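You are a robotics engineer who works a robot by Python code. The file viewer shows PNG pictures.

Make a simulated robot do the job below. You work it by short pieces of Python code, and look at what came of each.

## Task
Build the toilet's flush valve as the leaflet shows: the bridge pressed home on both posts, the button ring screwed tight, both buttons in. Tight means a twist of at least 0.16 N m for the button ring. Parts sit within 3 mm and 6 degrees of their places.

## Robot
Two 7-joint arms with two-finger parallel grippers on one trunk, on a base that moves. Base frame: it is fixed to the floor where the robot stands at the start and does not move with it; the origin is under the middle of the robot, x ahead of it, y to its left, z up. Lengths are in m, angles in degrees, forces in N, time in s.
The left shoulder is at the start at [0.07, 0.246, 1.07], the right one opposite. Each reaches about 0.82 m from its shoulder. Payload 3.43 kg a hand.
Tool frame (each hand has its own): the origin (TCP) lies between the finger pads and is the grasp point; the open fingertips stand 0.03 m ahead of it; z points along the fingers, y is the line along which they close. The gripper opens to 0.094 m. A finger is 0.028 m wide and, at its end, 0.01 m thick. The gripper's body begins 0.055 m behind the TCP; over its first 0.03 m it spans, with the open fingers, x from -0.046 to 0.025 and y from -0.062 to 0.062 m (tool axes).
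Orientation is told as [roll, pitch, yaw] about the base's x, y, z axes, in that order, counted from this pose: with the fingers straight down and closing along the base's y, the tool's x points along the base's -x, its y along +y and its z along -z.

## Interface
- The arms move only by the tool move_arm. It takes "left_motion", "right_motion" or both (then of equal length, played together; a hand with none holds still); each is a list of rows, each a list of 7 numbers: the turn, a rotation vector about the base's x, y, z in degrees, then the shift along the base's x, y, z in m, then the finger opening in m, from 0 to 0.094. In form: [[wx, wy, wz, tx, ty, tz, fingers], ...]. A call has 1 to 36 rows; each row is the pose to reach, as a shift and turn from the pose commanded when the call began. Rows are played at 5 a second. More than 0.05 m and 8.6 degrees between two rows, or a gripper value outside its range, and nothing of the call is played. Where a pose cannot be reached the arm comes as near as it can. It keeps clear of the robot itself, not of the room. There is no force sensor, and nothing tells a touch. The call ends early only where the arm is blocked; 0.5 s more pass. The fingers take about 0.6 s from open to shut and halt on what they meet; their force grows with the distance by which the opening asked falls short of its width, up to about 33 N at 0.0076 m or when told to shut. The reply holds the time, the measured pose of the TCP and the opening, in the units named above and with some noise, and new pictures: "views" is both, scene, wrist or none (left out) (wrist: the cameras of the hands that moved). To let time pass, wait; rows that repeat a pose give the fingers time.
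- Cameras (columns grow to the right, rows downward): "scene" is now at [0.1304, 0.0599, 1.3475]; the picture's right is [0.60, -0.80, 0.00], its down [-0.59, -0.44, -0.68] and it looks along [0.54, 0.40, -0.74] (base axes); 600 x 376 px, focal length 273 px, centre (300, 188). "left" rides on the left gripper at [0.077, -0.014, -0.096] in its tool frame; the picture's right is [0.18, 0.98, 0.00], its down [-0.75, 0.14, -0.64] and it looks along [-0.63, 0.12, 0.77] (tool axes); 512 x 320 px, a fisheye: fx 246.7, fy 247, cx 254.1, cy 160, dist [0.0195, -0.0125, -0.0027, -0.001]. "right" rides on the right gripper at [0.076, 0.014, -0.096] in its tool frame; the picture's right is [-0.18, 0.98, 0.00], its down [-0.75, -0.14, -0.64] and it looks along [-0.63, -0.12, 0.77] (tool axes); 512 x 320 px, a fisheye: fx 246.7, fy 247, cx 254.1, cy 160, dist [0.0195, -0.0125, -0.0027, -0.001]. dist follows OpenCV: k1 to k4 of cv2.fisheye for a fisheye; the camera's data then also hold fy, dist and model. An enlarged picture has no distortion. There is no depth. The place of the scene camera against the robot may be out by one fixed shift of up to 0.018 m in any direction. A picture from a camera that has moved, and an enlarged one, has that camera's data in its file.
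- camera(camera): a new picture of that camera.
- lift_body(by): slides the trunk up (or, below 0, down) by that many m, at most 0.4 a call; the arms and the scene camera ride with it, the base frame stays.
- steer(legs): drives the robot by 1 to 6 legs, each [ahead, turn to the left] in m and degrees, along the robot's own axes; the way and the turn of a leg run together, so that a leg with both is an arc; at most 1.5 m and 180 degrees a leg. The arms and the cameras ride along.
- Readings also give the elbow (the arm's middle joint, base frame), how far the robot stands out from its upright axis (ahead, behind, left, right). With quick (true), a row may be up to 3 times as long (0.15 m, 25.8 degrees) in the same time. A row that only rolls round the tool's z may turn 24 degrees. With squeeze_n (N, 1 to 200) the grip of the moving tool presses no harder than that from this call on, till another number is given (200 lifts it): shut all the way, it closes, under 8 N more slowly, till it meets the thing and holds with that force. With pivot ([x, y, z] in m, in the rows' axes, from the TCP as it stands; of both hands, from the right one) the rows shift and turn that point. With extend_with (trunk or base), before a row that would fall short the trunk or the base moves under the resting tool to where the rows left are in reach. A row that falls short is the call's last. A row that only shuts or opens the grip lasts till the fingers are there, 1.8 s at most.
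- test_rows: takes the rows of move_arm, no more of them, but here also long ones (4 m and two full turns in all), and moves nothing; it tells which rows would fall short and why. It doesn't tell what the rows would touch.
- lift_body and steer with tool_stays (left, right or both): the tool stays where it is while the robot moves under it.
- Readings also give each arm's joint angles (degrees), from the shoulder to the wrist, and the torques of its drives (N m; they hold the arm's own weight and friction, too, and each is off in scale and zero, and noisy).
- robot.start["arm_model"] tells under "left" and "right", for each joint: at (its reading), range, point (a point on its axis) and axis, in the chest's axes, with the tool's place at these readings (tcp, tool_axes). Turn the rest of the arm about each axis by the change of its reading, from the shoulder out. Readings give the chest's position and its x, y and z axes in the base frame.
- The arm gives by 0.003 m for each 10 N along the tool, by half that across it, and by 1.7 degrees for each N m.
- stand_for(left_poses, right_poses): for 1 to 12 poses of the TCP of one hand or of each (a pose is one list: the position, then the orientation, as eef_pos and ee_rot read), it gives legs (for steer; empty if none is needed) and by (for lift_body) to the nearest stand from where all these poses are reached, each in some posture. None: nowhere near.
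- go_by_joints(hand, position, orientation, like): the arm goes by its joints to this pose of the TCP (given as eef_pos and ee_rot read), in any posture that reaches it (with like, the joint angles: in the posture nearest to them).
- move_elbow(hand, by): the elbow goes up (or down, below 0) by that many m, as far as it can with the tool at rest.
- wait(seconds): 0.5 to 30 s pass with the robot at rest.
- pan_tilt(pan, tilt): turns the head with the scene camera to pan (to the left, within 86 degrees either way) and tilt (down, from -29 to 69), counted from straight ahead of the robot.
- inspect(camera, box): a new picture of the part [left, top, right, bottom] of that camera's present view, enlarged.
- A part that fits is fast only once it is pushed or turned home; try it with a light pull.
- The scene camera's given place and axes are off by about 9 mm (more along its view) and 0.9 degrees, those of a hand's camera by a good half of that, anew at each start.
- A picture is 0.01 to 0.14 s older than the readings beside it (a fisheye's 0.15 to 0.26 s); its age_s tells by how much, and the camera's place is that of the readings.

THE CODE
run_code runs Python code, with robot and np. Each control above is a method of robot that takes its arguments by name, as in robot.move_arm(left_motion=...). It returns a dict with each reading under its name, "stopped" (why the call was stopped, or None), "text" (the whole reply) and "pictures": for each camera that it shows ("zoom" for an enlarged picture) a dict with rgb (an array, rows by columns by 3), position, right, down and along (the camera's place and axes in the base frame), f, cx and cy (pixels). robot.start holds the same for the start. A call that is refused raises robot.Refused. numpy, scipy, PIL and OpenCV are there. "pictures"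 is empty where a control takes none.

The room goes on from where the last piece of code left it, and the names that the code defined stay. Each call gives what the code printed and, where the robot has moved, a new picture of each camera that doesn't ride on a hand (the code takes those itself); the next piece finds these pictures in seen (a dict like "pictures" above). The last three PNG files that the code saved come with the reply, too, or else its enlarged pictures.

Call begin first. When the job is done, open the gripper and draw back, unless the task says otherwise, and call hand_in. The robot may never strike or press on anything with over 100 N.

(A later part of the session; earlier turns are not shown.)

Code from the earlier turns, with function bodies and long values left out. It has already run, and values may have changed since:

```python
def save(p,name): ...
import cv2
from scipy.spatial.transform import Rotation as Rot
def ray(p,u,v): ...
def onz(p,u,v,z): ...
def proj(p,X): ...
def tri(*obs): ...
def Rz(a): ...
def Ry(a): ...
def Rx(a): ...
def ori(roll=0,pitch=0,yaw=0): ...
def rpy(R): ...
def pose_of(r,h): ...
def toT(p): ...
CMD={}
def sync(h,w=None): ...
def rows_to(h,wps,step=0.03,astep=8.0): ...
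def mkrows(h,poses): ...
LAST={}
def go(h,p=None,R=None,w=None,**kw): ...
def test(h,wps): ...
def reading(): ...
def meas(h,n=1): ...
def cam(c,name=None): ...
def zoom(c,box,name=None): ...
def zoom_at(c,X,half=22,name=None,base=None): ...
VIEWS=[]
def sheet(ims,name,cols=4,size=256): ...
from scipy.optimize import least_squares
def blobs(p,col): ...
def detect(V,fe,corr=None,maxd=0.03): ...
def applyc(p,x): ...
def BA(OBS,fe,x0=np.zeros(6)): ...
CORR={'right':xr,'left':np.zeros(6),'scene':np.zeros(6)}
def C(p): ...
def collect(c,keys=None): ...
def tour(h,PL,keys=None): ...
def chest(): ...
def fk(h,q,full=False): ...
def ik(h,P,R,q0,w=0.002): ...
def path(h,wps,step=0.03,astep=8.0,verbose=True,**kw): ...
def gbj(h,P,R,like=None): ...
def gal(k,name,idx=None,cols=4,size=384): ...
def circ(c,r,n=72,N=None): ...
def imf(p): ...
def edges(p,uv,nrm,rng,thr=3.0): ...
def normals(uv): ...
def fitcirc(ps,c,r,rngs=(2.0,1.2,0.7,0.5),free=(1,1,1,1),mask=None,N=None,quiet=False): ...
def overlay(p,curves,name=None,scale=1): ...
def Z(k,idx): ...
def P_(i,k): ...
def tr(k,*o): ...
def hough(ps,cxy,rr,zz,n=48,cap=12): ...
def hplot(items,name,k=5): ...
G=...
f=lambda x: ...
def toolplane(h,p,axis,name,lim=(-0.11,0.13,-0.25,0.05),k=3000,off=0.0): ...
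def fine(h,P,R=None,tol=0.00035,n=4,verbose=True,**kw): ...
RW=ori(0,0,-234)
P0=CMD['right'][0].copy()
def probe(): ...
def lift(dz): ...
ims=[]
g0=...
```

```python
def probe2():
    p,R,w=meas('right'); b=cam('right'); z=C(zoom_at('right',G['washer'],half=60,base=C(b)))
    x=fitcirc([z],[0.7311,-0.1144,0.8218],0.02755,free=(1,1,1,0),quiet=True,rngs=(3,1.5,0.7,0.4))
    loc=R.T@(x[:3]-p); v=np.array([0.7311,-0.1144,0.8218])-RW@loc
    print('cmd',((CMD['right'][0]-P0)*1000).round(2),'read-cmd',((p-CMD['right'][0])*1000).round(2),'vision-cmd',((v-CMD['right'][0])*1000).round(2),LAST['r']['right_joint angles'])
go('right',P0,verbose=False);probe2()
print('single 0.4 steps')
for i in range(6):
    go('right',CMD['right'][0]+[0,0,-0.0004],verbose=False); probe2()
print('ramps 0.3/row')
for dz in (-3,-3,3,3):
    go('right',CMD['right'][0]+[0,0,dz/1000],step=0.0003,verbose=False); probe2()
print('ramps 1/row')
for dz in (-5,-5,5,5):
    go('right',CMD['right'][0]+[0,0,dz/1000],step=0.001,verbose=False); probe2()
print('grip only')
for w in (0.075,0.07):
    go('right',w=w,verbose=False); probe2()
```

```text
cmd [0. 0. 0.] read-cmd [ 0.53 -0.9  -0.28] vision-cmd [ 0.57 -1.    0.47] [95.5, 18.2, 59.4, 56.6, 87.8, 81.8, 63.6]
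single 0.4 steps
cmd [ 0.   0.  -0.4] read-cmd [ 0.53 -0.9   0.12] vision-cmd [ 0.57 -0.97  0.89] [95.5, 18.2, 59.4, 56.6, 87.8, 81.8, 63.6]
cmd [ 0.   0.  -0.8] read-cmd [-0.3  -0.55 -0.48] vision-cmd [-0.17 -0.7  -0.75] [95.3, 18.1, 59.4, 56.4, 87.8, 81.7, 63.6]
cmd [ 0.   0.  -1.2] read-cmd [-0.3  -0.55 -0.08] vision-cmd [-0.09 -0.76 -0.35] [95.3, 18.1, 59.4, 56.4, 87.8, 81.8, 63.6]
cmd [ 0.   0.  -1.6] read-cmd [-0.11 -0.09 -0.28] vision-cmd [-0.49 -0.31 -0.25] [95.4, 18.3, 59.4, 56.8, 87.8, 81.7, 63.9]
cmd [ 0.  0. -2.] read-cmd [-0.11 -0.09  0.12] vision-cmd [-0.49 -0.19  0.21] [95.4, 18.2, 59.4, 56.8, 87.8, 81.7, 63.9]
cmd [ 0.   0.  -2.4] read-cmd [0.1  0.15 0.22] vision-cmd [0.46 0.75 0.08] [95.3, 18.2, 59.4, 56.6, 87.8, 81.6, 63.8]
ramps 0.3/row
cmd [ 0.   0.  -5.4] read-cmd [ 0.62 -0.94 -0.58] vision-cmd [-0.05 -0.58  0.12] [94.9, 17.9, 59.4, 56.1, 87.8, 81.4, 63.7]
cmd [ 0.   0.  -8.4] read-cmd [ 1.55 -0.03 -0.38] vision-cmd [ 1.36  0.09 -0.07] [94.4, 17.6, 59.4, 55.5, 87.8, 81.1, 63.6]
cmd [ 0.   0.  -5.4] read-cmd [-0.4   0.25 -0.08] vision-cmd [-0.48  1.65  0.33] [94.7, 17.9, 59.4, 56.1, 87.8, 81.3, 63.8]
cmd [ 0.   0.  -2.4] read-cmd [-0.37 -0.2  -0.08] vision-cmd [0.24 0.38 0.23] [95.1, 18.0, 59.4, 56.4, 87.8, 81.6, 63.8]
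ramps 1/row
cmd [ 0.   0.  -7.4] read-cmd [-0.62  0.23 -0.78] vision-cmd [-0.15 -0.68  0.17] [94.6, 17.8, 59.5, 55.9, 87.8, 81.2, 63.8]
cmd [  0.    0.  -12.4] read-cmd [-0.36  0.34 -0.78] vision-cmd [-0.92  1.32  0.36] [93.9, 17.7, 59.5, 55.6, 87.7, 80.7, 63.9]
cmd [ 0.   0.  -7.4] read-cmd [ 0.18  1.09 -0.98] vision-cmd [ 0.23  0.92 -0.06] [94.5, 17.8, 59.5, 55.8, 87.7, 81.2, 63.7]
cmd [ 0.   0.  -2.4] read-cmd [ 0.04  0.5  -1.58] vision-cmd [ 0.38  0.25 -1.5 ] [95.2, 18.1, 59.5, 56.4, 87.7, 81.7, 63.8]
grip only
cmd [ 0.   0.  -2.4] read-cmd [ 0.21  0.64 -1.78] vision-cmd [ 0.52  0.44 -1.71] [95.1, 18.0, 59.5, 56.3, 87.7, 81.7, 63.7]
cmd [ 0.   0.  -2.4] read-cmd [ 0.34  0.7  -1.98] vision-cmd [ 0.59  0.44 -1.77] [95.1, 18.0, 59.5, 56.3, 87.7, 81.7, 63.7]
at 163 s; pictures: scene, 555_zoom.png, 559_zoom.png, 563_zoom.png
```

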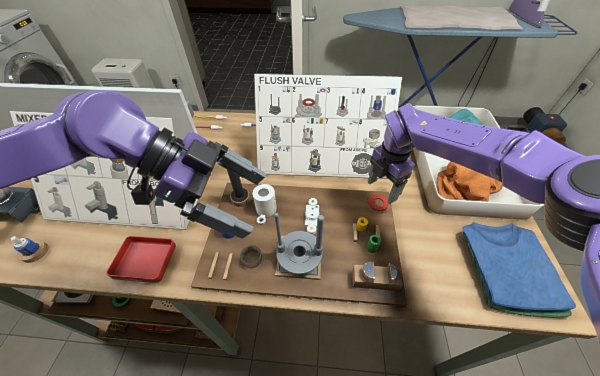

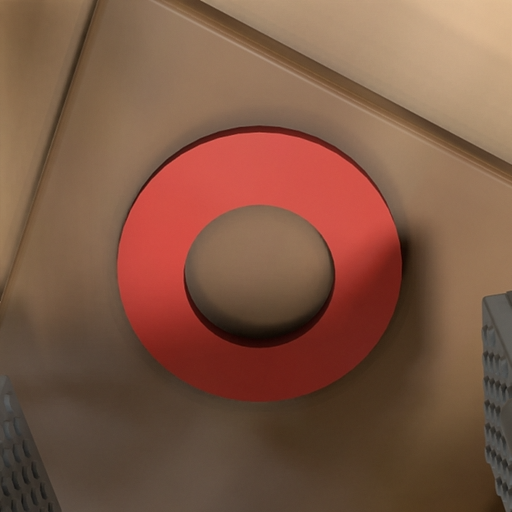

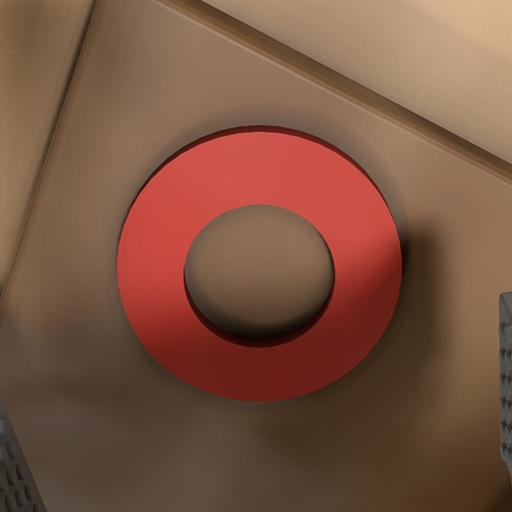

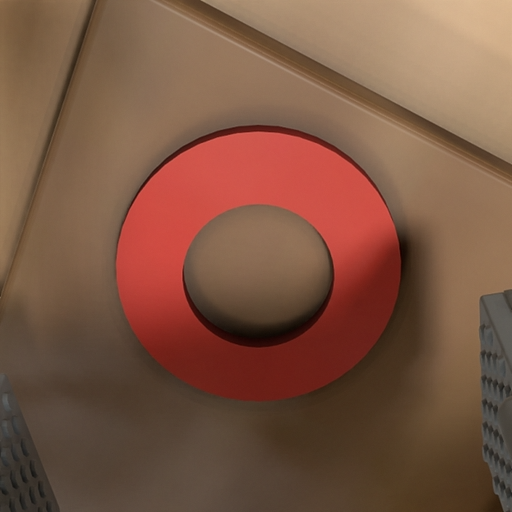

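```python
def look(h,X,size,name=None):
    b=C(cam(h)); d=np.linalg.norm(np.array(X)-b['position']); return C(zoom_at(h,X,half=max(12,size/d*b['f']),base=b,name=name))
def tcp(p,h=None): return p['tcps'][h or p['cam']]
def loc(p,X,h=None): P,R=tcp(p,h); return R.T@(np.array(X)-P)
def wor(p,x,h=None): P,R=tcp(p,h); return P+R@np.array(x)
go('right',[0.7313,-0.1146,0.865],RW,0.066); reading()
z=look('right',G['washer'],0.05)
x=fitcirc([z],[0.7311,-0.1144,0.8218],0.02755,free=(1,1,1,0),rngs=(3,1.5,0.7,0.4))
near=lambda p,X,x:((X-x[:3])@(p['position']-x[:3]))>0.7*x[3]*np.linalg.norm((p['position']-x[:3])[:2])
xb=fitcirc([z],x[:3]-[0,0,0.003],x[3],free=(0,0,1,0),rngs=(0.6,0.4),mask=near)
w=LAST['r']['right_width']
tips=[np.array([wor(z,[a,sg*w/2,0.03]) for a in np.linspace(-0.014,0.014,8)]+[wor(z,[0.014,sg*w/2,b_]) for b_ in np.linspace(0.0,0.03,8)]) for sg in(-1,1)]
overlay(z,[circ(x[:3],x[3]),circ(xb[:3],xb[3])]+tips,'a.png',2); print(loc(z,x[:3]))
```

```text
right at [ 0.7306 -0.1152  0.8633] rpy [ -0.1   0.  125.8] w 0.0659 err mm [-0.7 -0.6 -1.7] J [91.0, 16.6, 59.6, 53.1, 87.6, 78.8, 63.8]
c [ 0.7337 -0.1164  0.8252] dia mm 55.10 n 9 med 0.10
numpy/_core/fromnumeric.py:3860: RuntimeWarning: Mean of empty slice.
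  return _methods._mean(a, axis=axis, dtype=dtype,
numpy/_core/_methods.py:144: RuntimeWarning: invalid value encountered in scalar divide
  ret = ret.dtype.type(ret / rcount)
c [ 0.7337 -0.1164  0.8222] dia mm 55.10 n 0 med nan
[ 0.0028 -0.0018  0.0381]
at 165 s; pictures: scene, a.png
```

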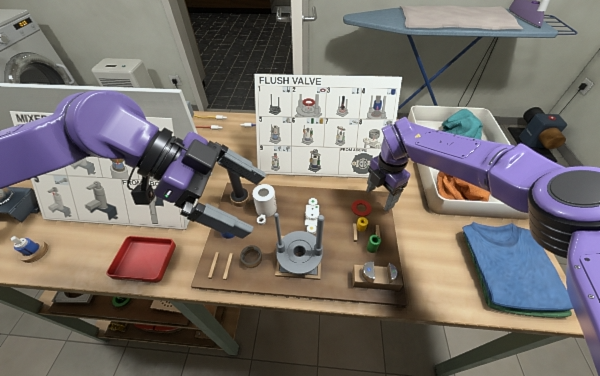

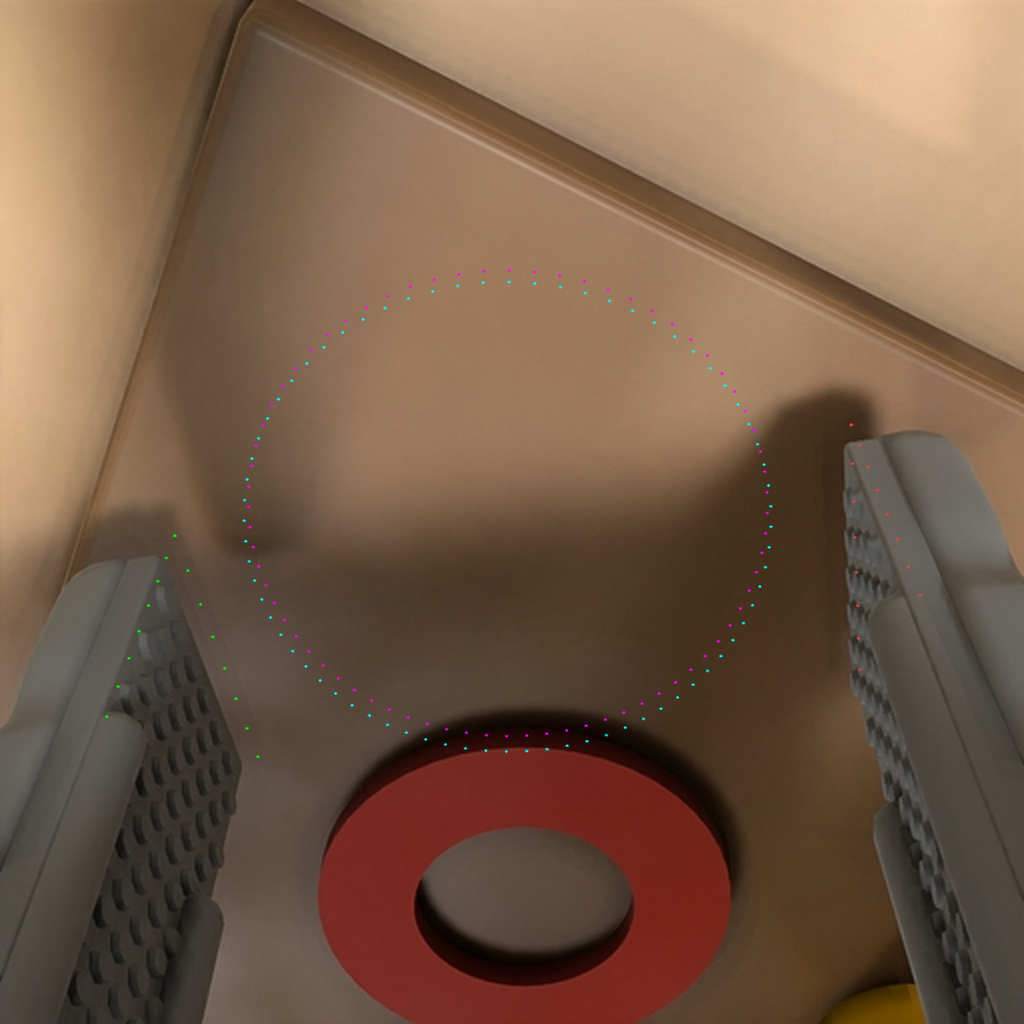

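```python
print(LAST['r']['text'])
s1=C(zoom('scene',[320,170,420,260],'a.png'))
go('right',[0.7313,-0.1146,0.92],RW,step=0.01); reading()
b=C(cam('right','b.png'))
s2=C(zoom('scene',[190,150,420,310],'c.png'))
```

```text
clock: 164.7
left_eef_pos: [0.3727, 0.3536, 1.1298]
left_ee_rot: [0.3, -50.1, -67.3]
left_width: 0.0937
left_joint angles: [132.7, 75.9, 57.6, 130.1, 122.3, 62.9, 112.7]
left_joint torques: [9.59, -3.97, 7.14, -2.27, 0.54, -0.2, 0.1]
left_elbow: [0.0089, 0.6234, 1.2391]
right_eef_pos: [0.7174, 0.1794, 0.8633]
right_ee_rot: [-0.2, 0.1, 148.8]
right_width: 0.0659
right_joint angles: [91.0, 16.6, 59.6, 53.2, 87.6, 78.7, 63.9]
right_joint torques: [22.23, 1.59, 5.37, -2.62, -0.07, 0.0, -0.05]
right_elbow: [0.5144, -0.0616, 1.1751]
trunk travel left (down, up): [-0.769, 0.071]
robot x, y, heading: [0.072, 0.0838, 22.7]
stands out: [0.688, 0.272, 0.593, 0.384]
chest position: [0.0715, 0.0827, 1.1868]
chest axes: [[0.9223, 0.3865, -0.0002], [-0.3865, 0.9223, -0.0001], [0.0001, 0.0001, 1.0]]
head pan, tilt: [5.1, 50.0]
right at [ 0.7297 -0.1129  0.9203] rpy [ -0.2   0.1 125.8] w 0.0659 err mm [-1.6  1.7  0.3] J [97.7, 18.9, 59.7, 58.5, 87.5, 83.7, 63.8]
at 167 s; pictures: scene, a.png, b.png, c.png
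```

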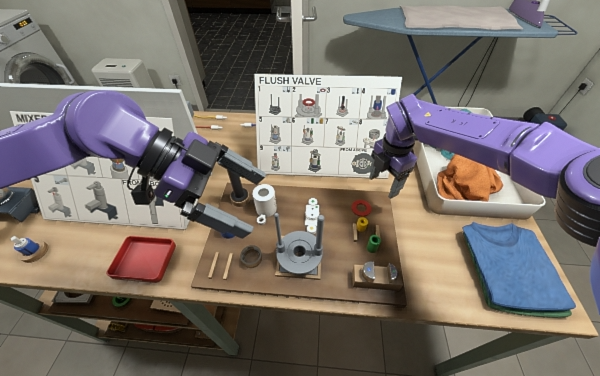

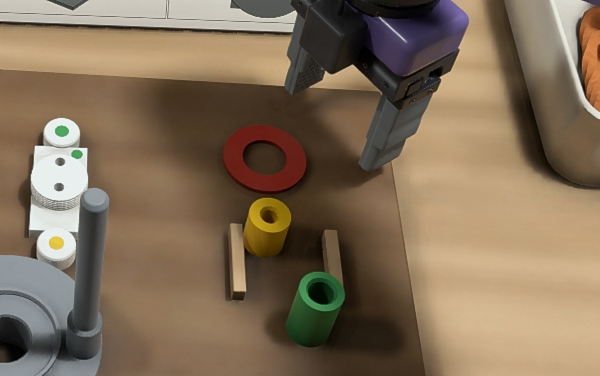

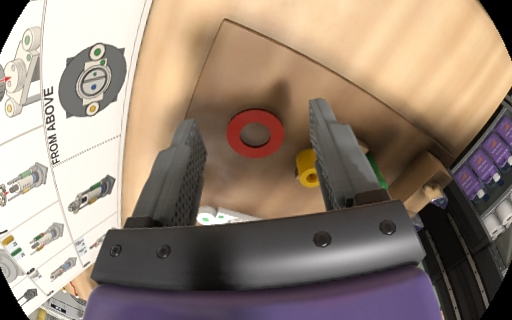

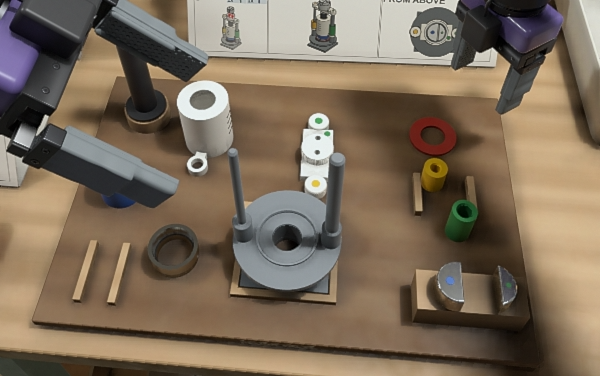

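```python
X0=onz(b,255,132,0.8218); print(X0)
z=look('right',X0,0.045); x=fitcirc([z],X0,0.02755,free=(1,1,0,0),rngs=(3,1.5,0.7,0.4)); x=fitcirc([z],x[:3],0.02755,free=(1,1,1,0),rngs=(0.7,0.4))
WX=x[:3].copy(); WX[2]=0.8218
RP=ori(0,0,-200)
go('right',[WX[0],WX[1],0.92],RP,0.068); go('right',[WX[0],WX[1],0.865],step=0.008); reading()
z=look('right',WX,0.05)
x=fitcirc([z],WX,0.02755,free=(1,1,1,0),rngs=(3,1.5,0.7,0.4))
xb=fitcirc([z],x[:3]-[0,0,0.003],x[3],free=(0,0,1,0),rngs=(0.6,0.4),mask=near)
w=LAST['r']['right_width']
def tipcurves(z,w): return [np.array([wor(z,[a,sg*w/2,0.03]) for a in np.linspace(-0.014,0.014,8)]+[wor(z,[0.014,sg*w/2,b_]) for b_ in np.linspace(0.0,0.03,8)]) for sg in(-1,1)]
overlay(z,[circ(x[:3],x[3]),circ(xb[:3],xb[3])]+tipcurves(z,w),'a.png',2); print(loc(z,x[:3]))
```

```text
[ 0.7091 -0.0688  0.8218]
c [ 0.7068 -0.065   0.8218] dia mm 55.10 n 72 med 0.04
c [ 0.7069 -0.0651  0.822 ] dia mm 55.10 n 72 med 0.02
right at [ 0.7064 -0.0655  0.9201] rpy [ -0.1   0.2 160.1] w 0.0676 err mm [-0.5 -0.4  0.1] J [98.7, 16.1, 60.4, 63.9, 86.6, 82.7, 37.8]
right at [ 0.7058 -0.0651  0.8637] rpy [ -0.1   0.2 160.1] w 0.0676 err mm [-1.1 -0.  -1.3] J [92.3, 14.5, 59.9, 60.1, 85.8, 77.6, 39.0]
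c [ 0.7071 -0.0649  0.82  ] dia mm 55.10 n 72 med 0.02
c [ 0.7071 -0.0649  0.8162] dia mm 55.10 n 18 med 0.03
[ 0.0011 -0.0004  0.0435]
at 171 s; pictures: scene, a.png
```

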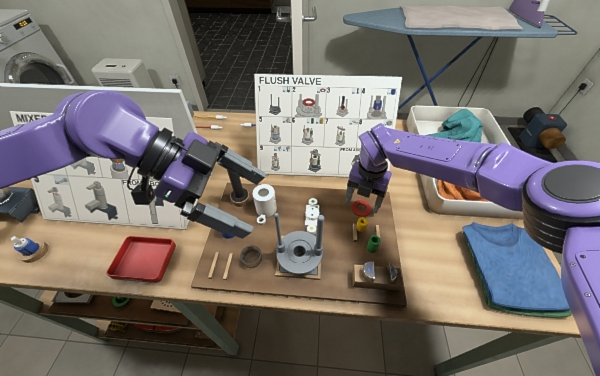

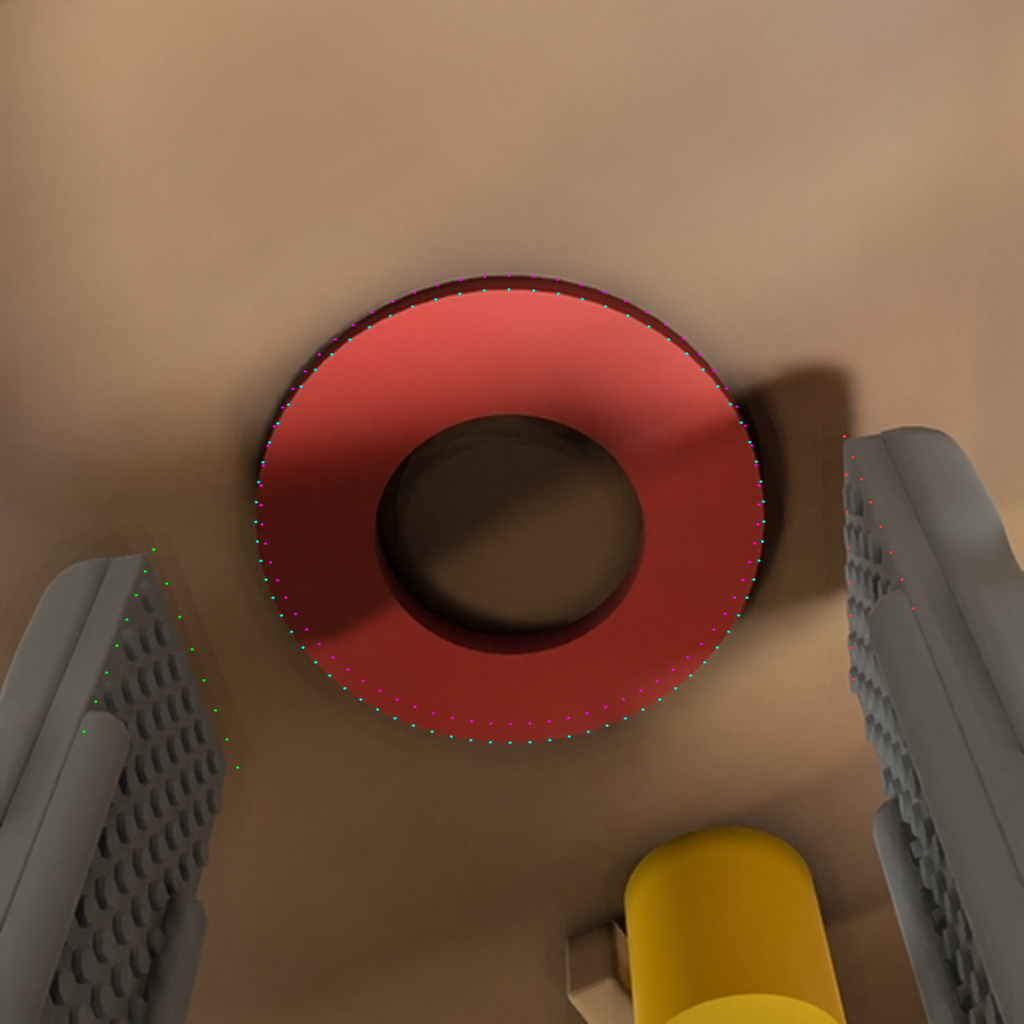

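```python
MOUNT={}
for h in('right','left'):
    T=[];Q=[]
    for V in VIEWS:
        if V['cam']!=h: continue
        p=V['base']; P,R=p['tcps'][h]; T.append(R.T@(p['position']-P)); Q.append(R.T@np.stack([p['right'],p['down'],p['along']],1))
    T=np.array(T); Qm=Rot.from_matrix(np.array(Q)).mean()
    print(h,T.mean(0)*1000,T.std(0)*1000,(Rot.from_matrix(np.array(Q))*Qm.inv()).as_rotvec(degrees=True).std(0))
    MOUNT[h]=(T.mean(0),Qm.as_matrix())
def tcp(p,h=None):
    h=h or p['cam']
    if h!=p['cam']: return p['tcps'][h]
    x=CORR[h]; t,Q=MOUNT[h]; t2=t+Q@x[:3]; Q2=Q@Rot.from_rotvec(x[3:6]).as_matrix()
    R=np.stack([p['right'],p['down'],p['along']],1)@Q2.T
    return p['position']-R@t2,R
def probe3():
    reading(); z=look('right',WX,0.05); x=fitcirc([z],WX,0.02755,free=(1,1,1,0),rngs=(3,1.5,0.7,0.4),quiet=True)
    l=loc(z,x[:3]); c=CMD['right']
    print('loc',(l*1000).round(2),'target seen from cmd',((c[0]+c[1]@l-WX)*1000).round(2),'read-cmd',((z['tcps']['right'][0]-c[0])*1000).round(2),'cam-cmd',((tcp(z)[0]-c[0])*1000).round(2)); return z,l
for dz in (0,2,0,-2,0,2,0,-2):
    go('right',[WX[0],WX[1],0.865+dz/1000],verbose=False); z,l=probe3()
overlay(z,tipcurves(z,w),'a.png',2)
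```

```text
right [ 76.7377  14.3869 -97.0768] [1.0235 1.83   1.0371] [0.0602 0.0874 0.08  ]
left [ 76.3923 -14.2839 -95.3407] [0.9829 1.1049 0.5265] [0.1006 0.0663 0.065 ]
loc [-0.02  0.57 42.61] target seen from cmd [-0.22 -0.53  0.59] read-cmd [-1.22  0.25 -1.4 ] cam-cmd [ 0.26  0.55 -2.21]
loc [-0.09  0.73 45.05] target seen from cmd [-0.34 -0.66  0.15] read-cmd [-1.1  -0.24 -0.4 ] cam-cmd [ 0.02  1.71 -0.28]
loc [-0.51  0.82 43.27] target seen from cmd [-0.76 -0.6  -0.07] read-cmd [-0.31 -1.45 -0.2 ] cam-cmd [ 0.5   1.53 -0.18]
loc [-0.67  1.03 41.08] target seen from cmd [-0.98 -0.74  0.12] read-cmd [ 0.79 -0.39 -0.3 ] cam-cmd [ 0.14  0.86 -2.02]
loc [-0.78  1.13 42.99] target seen from cmd [-1.12 -0.79  0.21] read-cmd [-1.14 -1.09 -1.3 ] cam-cmd [-0.24  1.39 -0.12]
loc [ 0.18  0.87 44.63] target seen from cmd [-0.13 -0.88  0.57] read-cmd [-1.69 -0.1  -0.1 ] cam-cmd [-0.44  1.28 -1.62]
loc [-0.16  0.85 43.6 ] target seen from cmd [-0.44 -0.74 -0.4 ] read-cmd [-0.1  -0.45  0.3 ] cam-cmd [1.08 0.45 0.66]
loc [-1.06  1.44 41.54] target seen from cmd [-1.49 -0.99 -0.34] read-cmd [0.69 0.41 0.1 ] cam-cmd [ 1.86  1.62 -0.77]
at 180 s; pictures: scene, a.png
```

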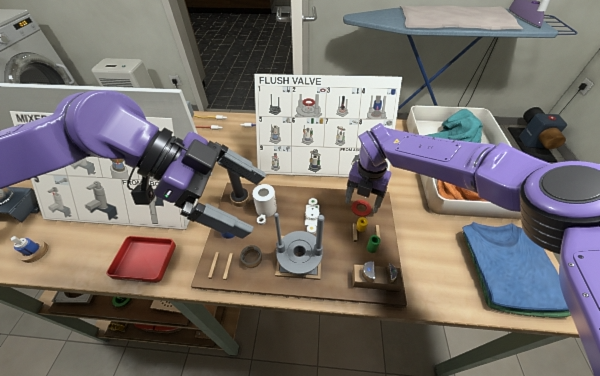

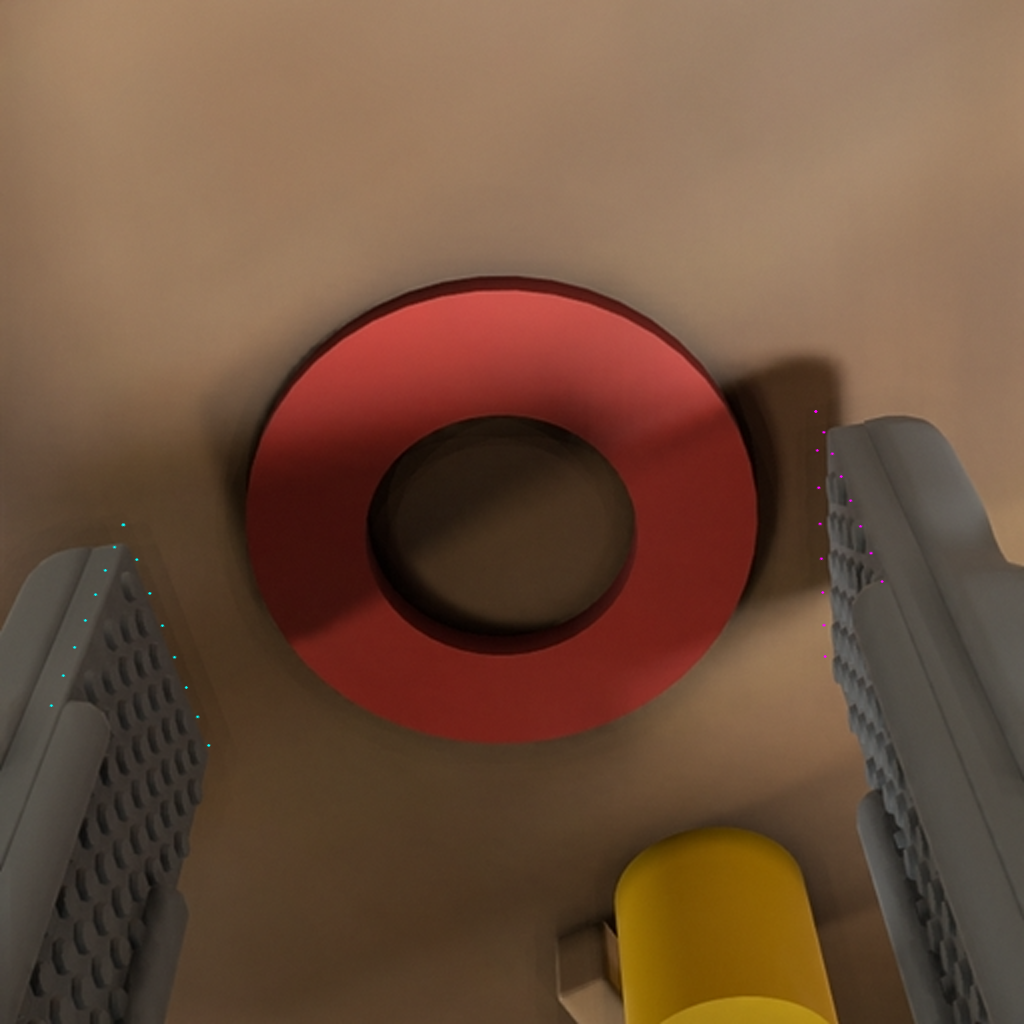

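```python
WX=WX+[-0.0007,-0.0007,0]
go('right',[WX[0],WX[1],0.853],step=0.004,verbose=False)
for zc in (0.852,0.8505,0.849,0.848,0.847,0.846):
    go('right',[WX[0],WX[1],zc],verbose=False); print(zc,end=' '); z,l=probe3(); print('   tq',LAST['r']['right_joint torques'])
    if (zc-l[2])-0.8218<-0.0009: break
overlay(z,tipcurves(z,w),'a.png',2)
```

```text
0.852 loc [-0.55  0.55 30.28] target seen from cmd [-0.7  -0.33 -0.08] read-cmd [ 0.15  0.23 -0.7 ] cam-cmd [ 1.    2.23 -0.22]
   tq [21.09, 0.71, 5.65, -1.53, -0.07, -0.04, -0.05]
0.8505 loc [-0.63  0.72 29.18] target seen from cmd [-0.84 -0.46 -0.48] read-cmd [0.37 1.   0.7 ] cam-cmd [ 0.66  1.65 -0.42]
   tq [20.79, 1.3, 5.84, -1.88, -0.1, -0.1, -0.04]
0.849 loc [-0.66  0.87 27.08] target seen from cmd [-0.91 -0.59  0.12] read-cmd [-0.05  1.29 -0.7 ] cam-cmd [ 1.9   1.75 -2.67]
   tq [21.45, 1.51, 6.2, -1.93, -0.06, -0.05, -0.05]
0.848 loc [-0.63  1.04 25.8 ] target seen from cmd [-0.94 -0.76  0.4 ] read-cmd [ 0.79  0.71 -1.4 ] cam-cmd [ 2.82  0.94 -2.07]
   tq [21.23, 0.97, 5.66, -1.64, -0.11, -0.07, -0.06]
0.847 loc [-0.63  1.02 25.86] target seen from cmd [-0.94 -0.74 -0.66] read-cmd [ 0.79  0.71 -0.3 ] cam-cmd [ 2.82  0.94 -0.97]
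   tq [21.19, 1.45, 5.76, -2.2, -0.09, -0.07, -0.03]
0.846 loc [-0.28 -0.01 24.84] target seen from cmd [-0.27  0.1  -0.64] read-cmd [ 0.44 -0.12 -0.5 ] cam-cmd [0.58 0.43 0.06]
   tq [19.46, 0.86, 5.76, -1.98, 0.02, -0.19, -0.06]
at 187 s; pictures: scene, a.png
```

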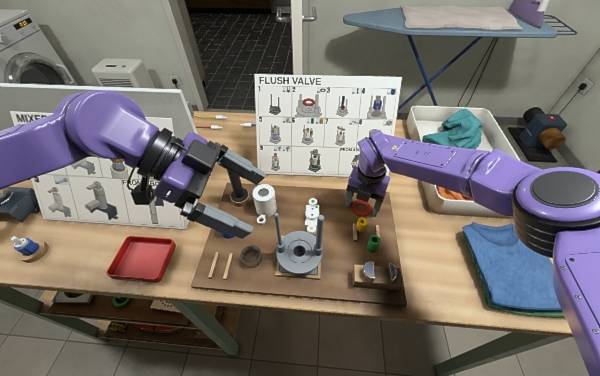

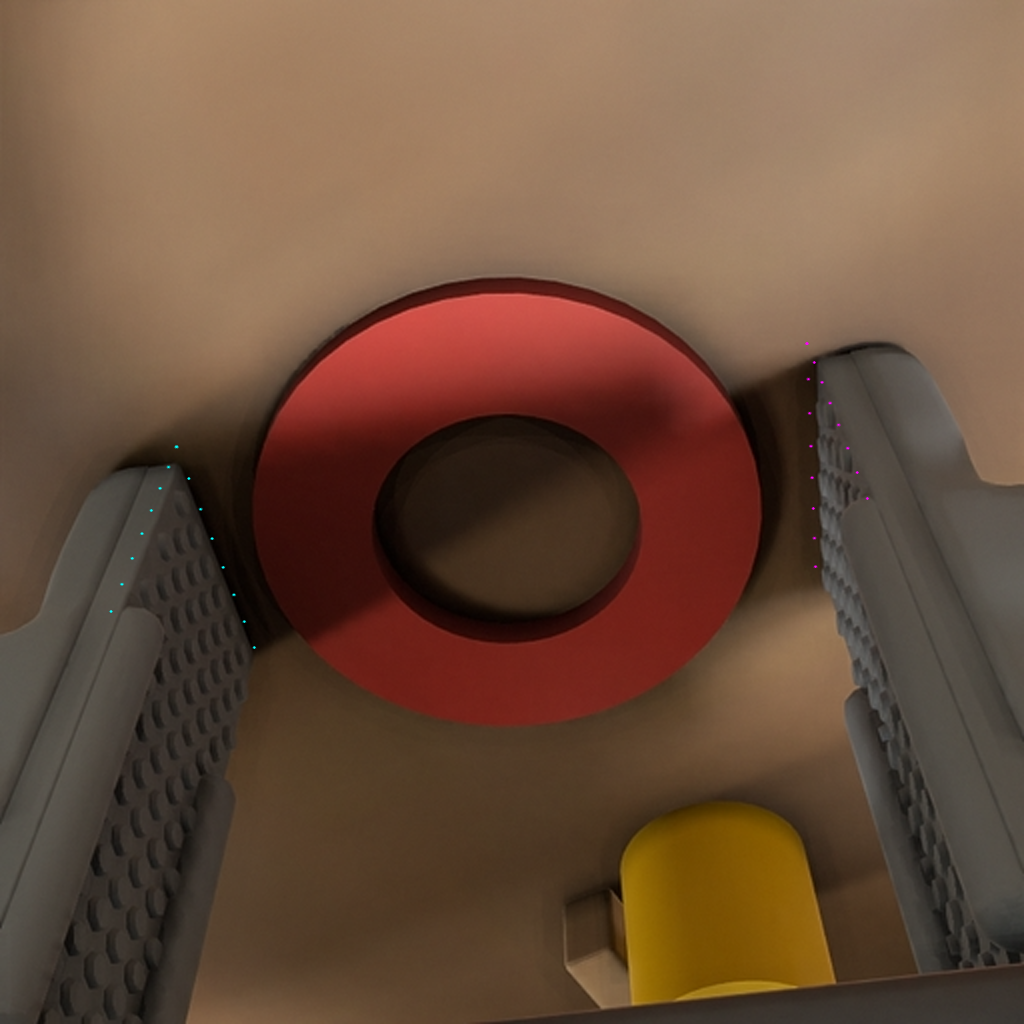

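```python
go('right',[WX[0]-0.0005,WX[1]-0.0004,0.850],verbose=False); probe3()
go('right',[WX[0]-0.0005,WX[1]-0.0004,0.8478],verbose=False); z,l=probe3()
def grip(h,w,sq=None):
    kw={} if sq is None else {'squeeze_n':sq}
    r=path(h,[(None,None,w)],verbose=False,**kw); r=reading(); print(h,'width',r[h+'_width']); return r[h+'_width']
if 0.0253<l[2]<0.0267:
    grip('right',0.060); grip('right',0.0,12); probe3()
    go('right',CMD['right'][0]+[0,0,0.03],step=0.005); reading()
    b=C(cam('right')); X0=wor(b,[0,0,0.026]); z=look('right',X0,0.05)
    x=fitcirc([z],X0,0.02755,free=(1,1,1,0),rngs=(3,1.5,0.7,0.4)); print(loc(z,x[:3])*1000)
    overlay(z,[circ(x[:3],x[3])],'a.png',2)
```

```text
loc [ 0.48  0.03 28.11] target seen from cmd [-0.06 -0.59  0.09] read-cmd [-0.21  1.42 -0.4 ] cam-cmd [ 0.09  1.75 -0.46]
loc [ 0.35  0.05 26.13] target seen from cmd [-0.19 -0.56 -0.13] read-cmd [-0.7   0.76 -0.4 ] cam-cmd [ 0.33  1.62 -0.51]
right width 0.0597
right width 0.0548
loc [-0.1   0.48 25.56] target seen from cmd [-0.76 -0.82  0.44] read-cmd [ 0.19  0.06 -0.8 ] cam-cmd [ 0.05  1.51 -1.78]
right at [ 0.7056 -0.0656  0.8772] rpy [ -0.1   0.2 160.1] w 0.0548 err mm [-0.   0.6 -0.6] J [93.8, 15.3, 60.1, 61.4, 85.7, 78.8, 38.8]
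c [ 0.7078 -0.0655  0.85  ] dia mm 55.10 n 68 med 0.03
[-0.1356  0.5086 25.588 ]
at 195 s; pictures: scene, a.png
```

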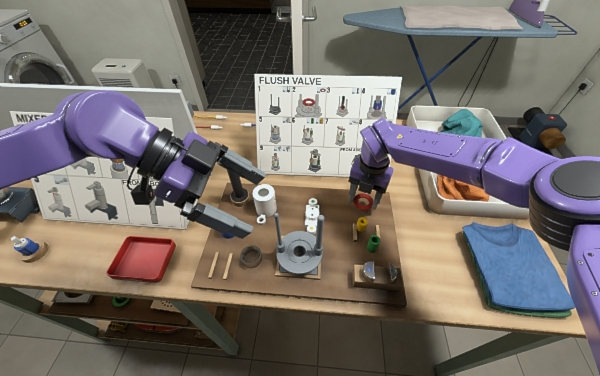

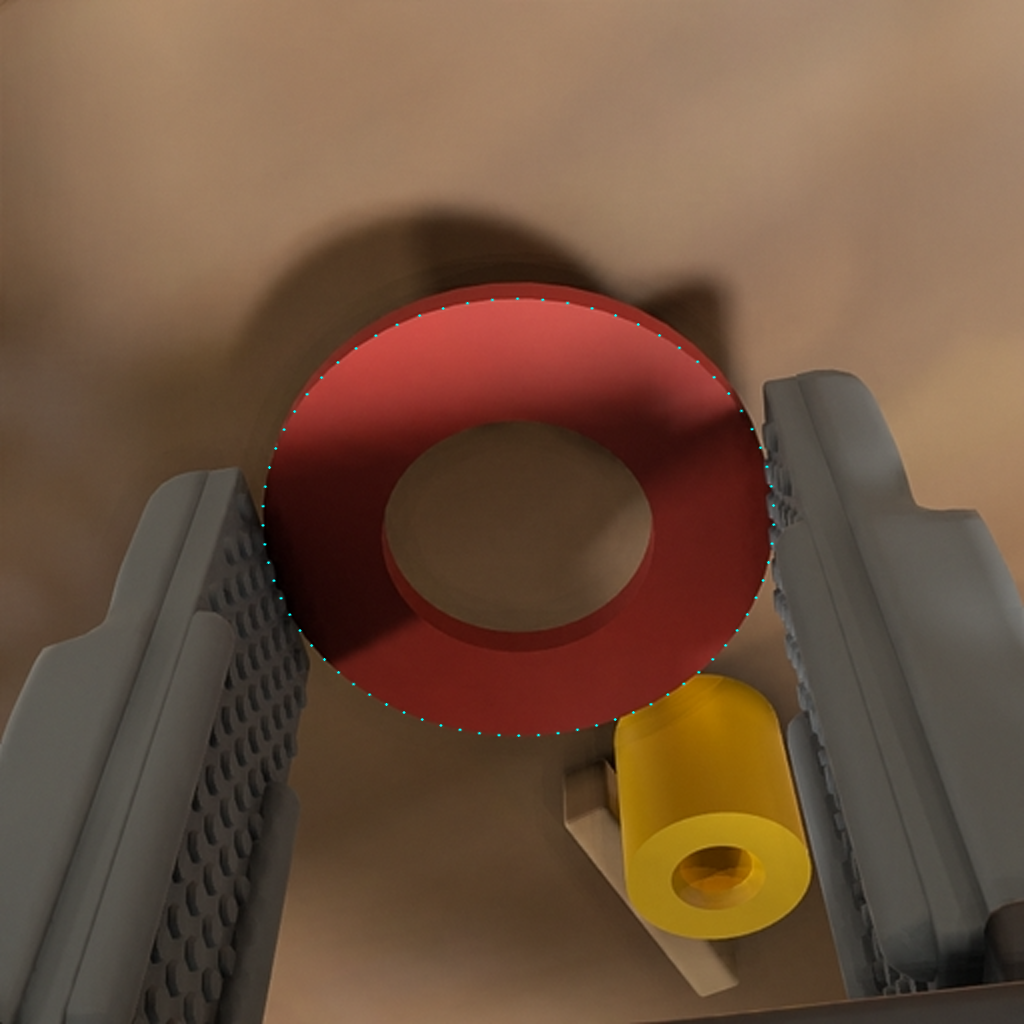

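```python
WL=loc(z,x[:3])
go('left',[0.48,0.30,1.08])
BC=np.array([0.5407,0.0962,0.851])
path('right',[([WX[0],WX[1],1.06],None,None),([BC[0],BC[1],1.06],RW,None),([BC[0],BC[1],1.04],RW,None)],step=0.02,astep=5)
reading(); b=C(cam('right','a.png'))
z=look('right',BC,0.075)
x=fitcirc([z],BC,0.05625,free=(1,1,0,0),rngs=(3,1.5,0.7,0.4)); x=fitcirc([z],x[:3],0.05625,free=(1,1,1,0),rngs=(0.7,0.4))
c=CMD['right']; print(loc(z,x[:3])*1000,c[0]+c[1]@loc(z,x[:3]))
overlay(z,[circ(x[:3],x[3])],'b.png',2)
```

```text
left at [0.4804 0.2992 1.0785] rpy [  0.3 -50.2 -90.3] w 0.0937 err mm [ 0.4 -0.8 -1.5] J [131.5, 96.2, 52.8, 124.3, 108.9, 84.9, 89.7]
right at [0.539  0.0969 1.0407] rpy [ -0.1  -0.4 126.1] w 0.0548 err mm [-1.7  0.7  0.7] J [114.4, 8.9, 71.3, 92.3, 88.0, 89.9, 103.3]
c [0.5414 0.0962 0.851 ] dia mm 112.50 n 28 med 0.17
c [0.5414 0.096  0.8509] dia mm 112.50 n 31 med 0.17
[  2.537    0.0755 187.7133] [0.5421 0.0941 0.8523]
at 202 s; pictures: scene, a.png, b.png
```

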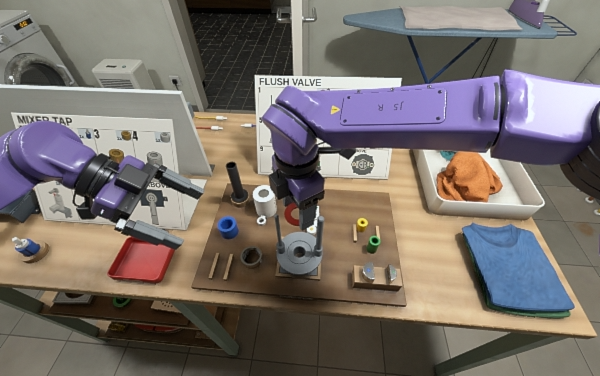

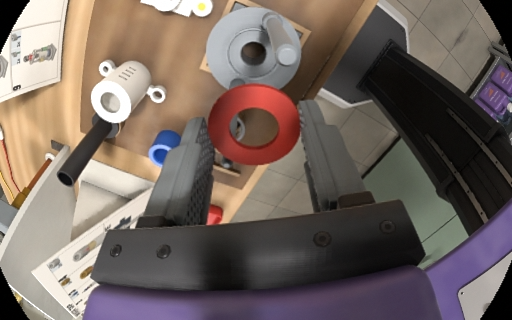

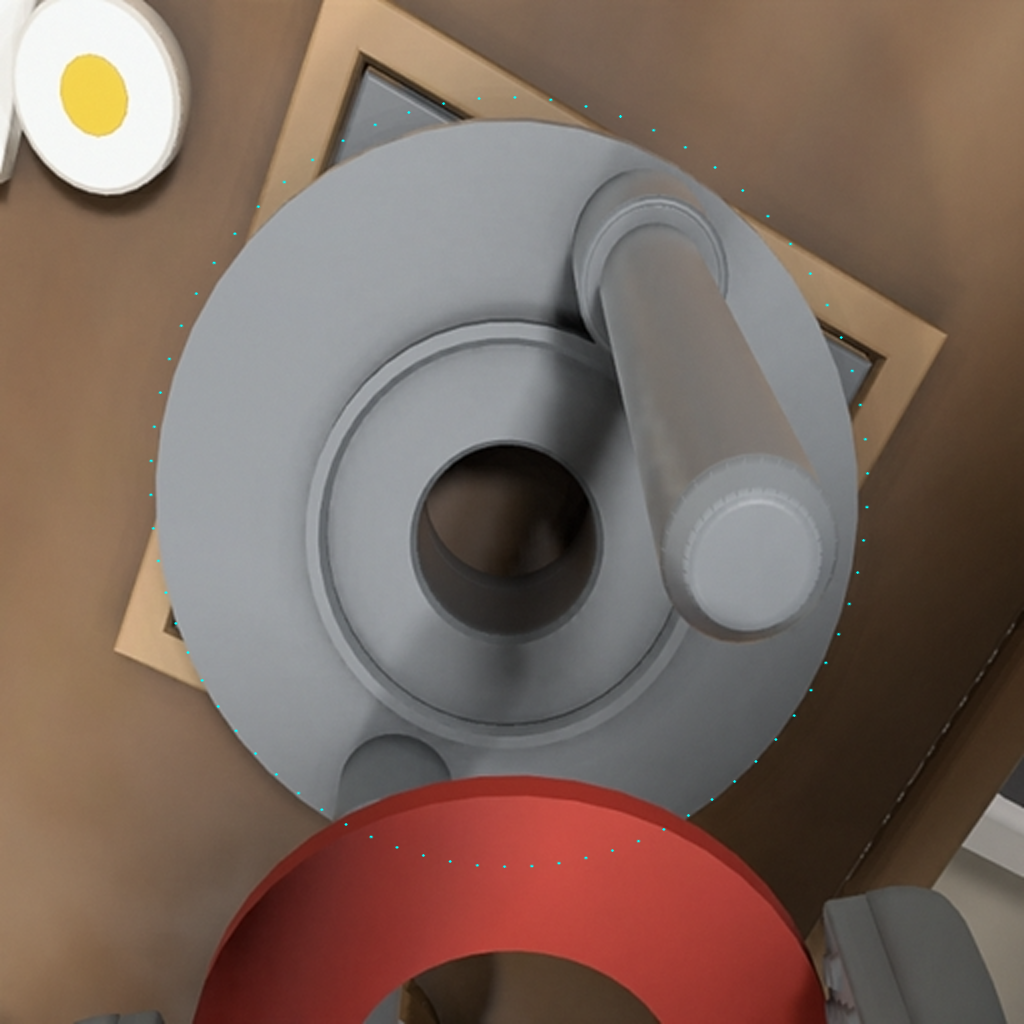

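```python
def grads(p):
    if 'gx' not in p:
        im=imf(p); p['gx']=cv2.Sobel(im,-1,1,0)/8; p['gy']=cv2.Sobel(im,-1,0,1)/8
    return p['gx'],p['gy']
def coarse(p,curves,rng_px,cap=6):
    gx,gy=grads(p); uv=np.concatenate([proj(p,X) for X in curves]); n=np.concatenate([normals(proj(p,X)) for X in curves])
    s=np.arange(-rng_px,rng_px+.1,1.0); DU,DV=np.meshgrid(s,s)
    U=(uv[None,:,0]+DU.reshape(-1,1)).astype(np.float32); V=(uv[None,:,1]+DV.reshape(-1,1)).astype(np.float32)
    GX=cv2.remap(gx,U,V,cv2.INTER_LINEAR); GY=cv2.remap(gy,U,V,cv2.INTER_LINEAR)
    gn=np.linalg.norm(GX*n[None,:,0:1]+GY*n[None,:,1:2],axis=2); gt=np.linalg.norm(GX*n[None,:,1:2]-GY*n[None,:,0:1],axis=2)
    S=np.clip(gn-2*gt,0,cap).mean(1); i=S.argmax(); return np.array([DU.ravel()[i],DV.ravel()[i]]),S[i]
def mcurves(model,T,R,n=72): return [T+circ(c,r,n)@R.T for c,r in model]
def fitm(ps,model,T,R=np.eye(3),free=(1,1,1,0,0,0),search=4.0,rngs=(1.2,0.7,0.4),mask=None,quiet=False,prior=(5,5,5,3,3,3),thr=2.0):
    if isinstance(ps,dict): ps=[ps]
    T0=np.array(T,float); fr=np.array(free,bool); x=np.zeros(6)
    pose=lambda x:(T0+x[:3]/1000,Rot.from_rotvec(x[3:],degrees=True).as_matrix()@R)
    if search:
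        p=ps[0]; sc=p['f']/((T0-p['position'])@p['along'])/1000
        d,s_=coarse(p,mcurves(model,T0,R),min(60,round(search*sc))); uv=proj(p,T0)[0]+d
        o,dd=ray(p,*uv); Xn=o+dd*np.linalg.norm(T0-o) if free[2] else onz(p,*uv,T0[2]); x[:3]=(Xn-T0)*1000
    for rg in rngs:
        D=[]
        for p in ps:
            for k,X in enumerate(mcurves(model,*pose(x))):
                uv=proj(p,X); n=normals(uv); sc=p['f']/((X.mean(0)-p['position'])@p['along'])/1000
                e,ok=edges(p,uv,n,max(2.0,round(rg*sc)),thr)
                if mask is not None: ok&=mask(p,k,X)
                D.append((p,k,e,n,ok,sc))
        def res(y):
            xx=x.copy(); xx[fr]=y; Cv=mcurves(model,*pose(xx))
            return np.concatenate([(((proj(p,Cv[k])-e)*n).sum(1)/sc)[ok] for p,k,e,n,ok,sc in D]+[0.1*(xx/np.array(prior))[fr]])
        s=least_squares(res,x[fr],loss='cauchy',f_scale=max(0.1,rg/4)); x[fr]=s.x
    if not quiet: print('fit d',x.round(2),'n',[int(d[4].sum()) for d in D],'med %.3f'%np.median(np.abs(s.fun)))
    return pose(x)
T,_=fitm(z,[([0,0,0],0.05625),([0,0,0],0.015)],BC,search=6)
print(T,loc(z,T)*1000)
hplot([('base',[z],T[:2],0.06,0.845,0.86)],'b.png',8)
rr=np.arange(0.012,0.06,0.0001)
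for zz in (T[2],T[2]+0.002,T[2]+0.003):
    S_=hough([z],T[:2],rr,np.array([zz]),n=96)[0]; pk=[(round(rr[i]*2000,1),round(S_[i],1)) for i in range(2,len(rr)-2) if S_[i]==S_[i-2:i+3].max() and S_[i]>1.5]; print(zz-T[2],pk)
overlay(z,mcurves([([0,0,0],0.05625),([0,0,0],0.015),([0,0,0.002],0.0315),([0,0,0.002],0.029),([0.0003,-0.045,0.15],0.005),([0.0003,-0.045,0.0285],0.01)],T,np.eye(3)),'a.png',2)
```

```text
fit d [ 0.49  2.45 -2.37  0.    0.    0.  ] n [36, 64] med 0.111
[0.5412 0.0986 0.8486] [  0.3156  -1.283  189.9686]
base ['d29.5 z0.8460 s11.1', 'd58.5 z0.8480 s7.0', 'd112.0 z0.8485 s6.7', 'd61.5 z0.8450 s6.4', 'd56.5 z0.8485 s6.2', 'd62.5 z0.8480 s5.9', 'd63.0 z0.8515 s5.1', 'd66.5 z0.8595 s2.8']
Traceback (most recent call last):
  File "code44", line 41, in <module>
    S_=hough([z],T[:2],rr,np.array([zz]),n=96)[0]; pk=[(round(rr[i]*2000,1),round(S_[i],1)) for i in range(2,len(rr)-2) if S_[i]==S_[i-2:i+3].max() and S_[i]>1.5]; print(zz-T[2],pk)
       ~~~~~^^^^^^^^^^^^^^^^^^^^^^^^^^^^^^^^^^
  File "code25", line 12, in hough
    GX=cv2.remap(gx,U[...,0],U[...,1],cv2.INTER_LINEAR).reshape(len(zz),len(rr),n,3);GY=cv2.remap(gy,U[...,0],U[...,1],cv2.INTER_LINEAR).reshape(len(zz),len(rr),n,3)
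       ~~~~~~~~~^^^^^^^^^^^^^^^^^^^^^^^^^^^^^^^^^^^^^^^
cv2.error: OpenCV(4.12.0) /io/opencv/modules/imgproc/src/imgwarp.cpp:1713: error: (-215:Assertion failed) dst.cols < SHRT_MAX && dst.rows < SHRT_MAX && src.cols < SHRT_MAX && src.rows < SHRT_MAX in function 'remap'
at 202 s; pictures: b.png
```

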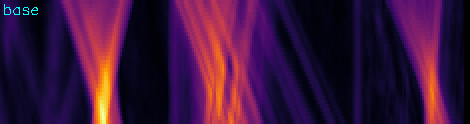

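```python
x1=fitcirc([z],T,0.056,free=(1,1,0,1),rngs=(0.7,0.4)); 
x2=fitcirc([z],x1[:3],0.0150,free=(1,1,0,1),rngs=(0.5,0.3))
x3=fitcirc([z],x1[:3]-[0,0,0.001],0.0142,free=(0,0,1,1),rngs=(0.3,0.3))
x4=fitcirc([z],x1[:3]+[0,0,0.002],0.0315,free=(0,0,1,1),rngs=(0.4,0.3))
x5=fitcirc([z],x1[:3]+[0,0,0.002],0.0295,free=(0,0,1,1),rngs=(0.4,0.3))
x6=fitcirc([z],onz(z,754/2,565/2,x1[2]+0.15),0.005,free=(1,1,0,1),rngs=(0.5,0.3))
x7=fitcirc([z],x6[:3]-[0,0,0.0025],0.007,free=(0,0,1,1),rngs=(0.5,0.3))
overlay(z,[circ(q[:3],q[3]) for q in(x1,x2,x4,x5,x6,x7)],'a.png',2)
zl=look('left',[0.5407,0.096,0.95],0.13,'b.png')
```

```text
c [0.5407 0.0984 0.8486] dia mm 111.54 n 59 med 0.04
c [0.5406 0.0988 0.8486] dia mm 30.44 n 69 med 0.14
c [0.5407 0.0984 0.847 ] dia mm 28.95 n 72 med 0.03
c [0.5407 0.0984 0.8517] dia mm 63.64 n 58 med 0.03
c [0.5407 0.0984 0.8516] dia mm 59.68 n 59 med 0.04
c [0.5404 0.0535 0.9986] dia mm 9.66 n 67 med 0.07
c [0.5404 0.0535 0.9955] dia mm 13.50 n 56 med 0.08
at 202 s; pictures: a.png, b.png
```

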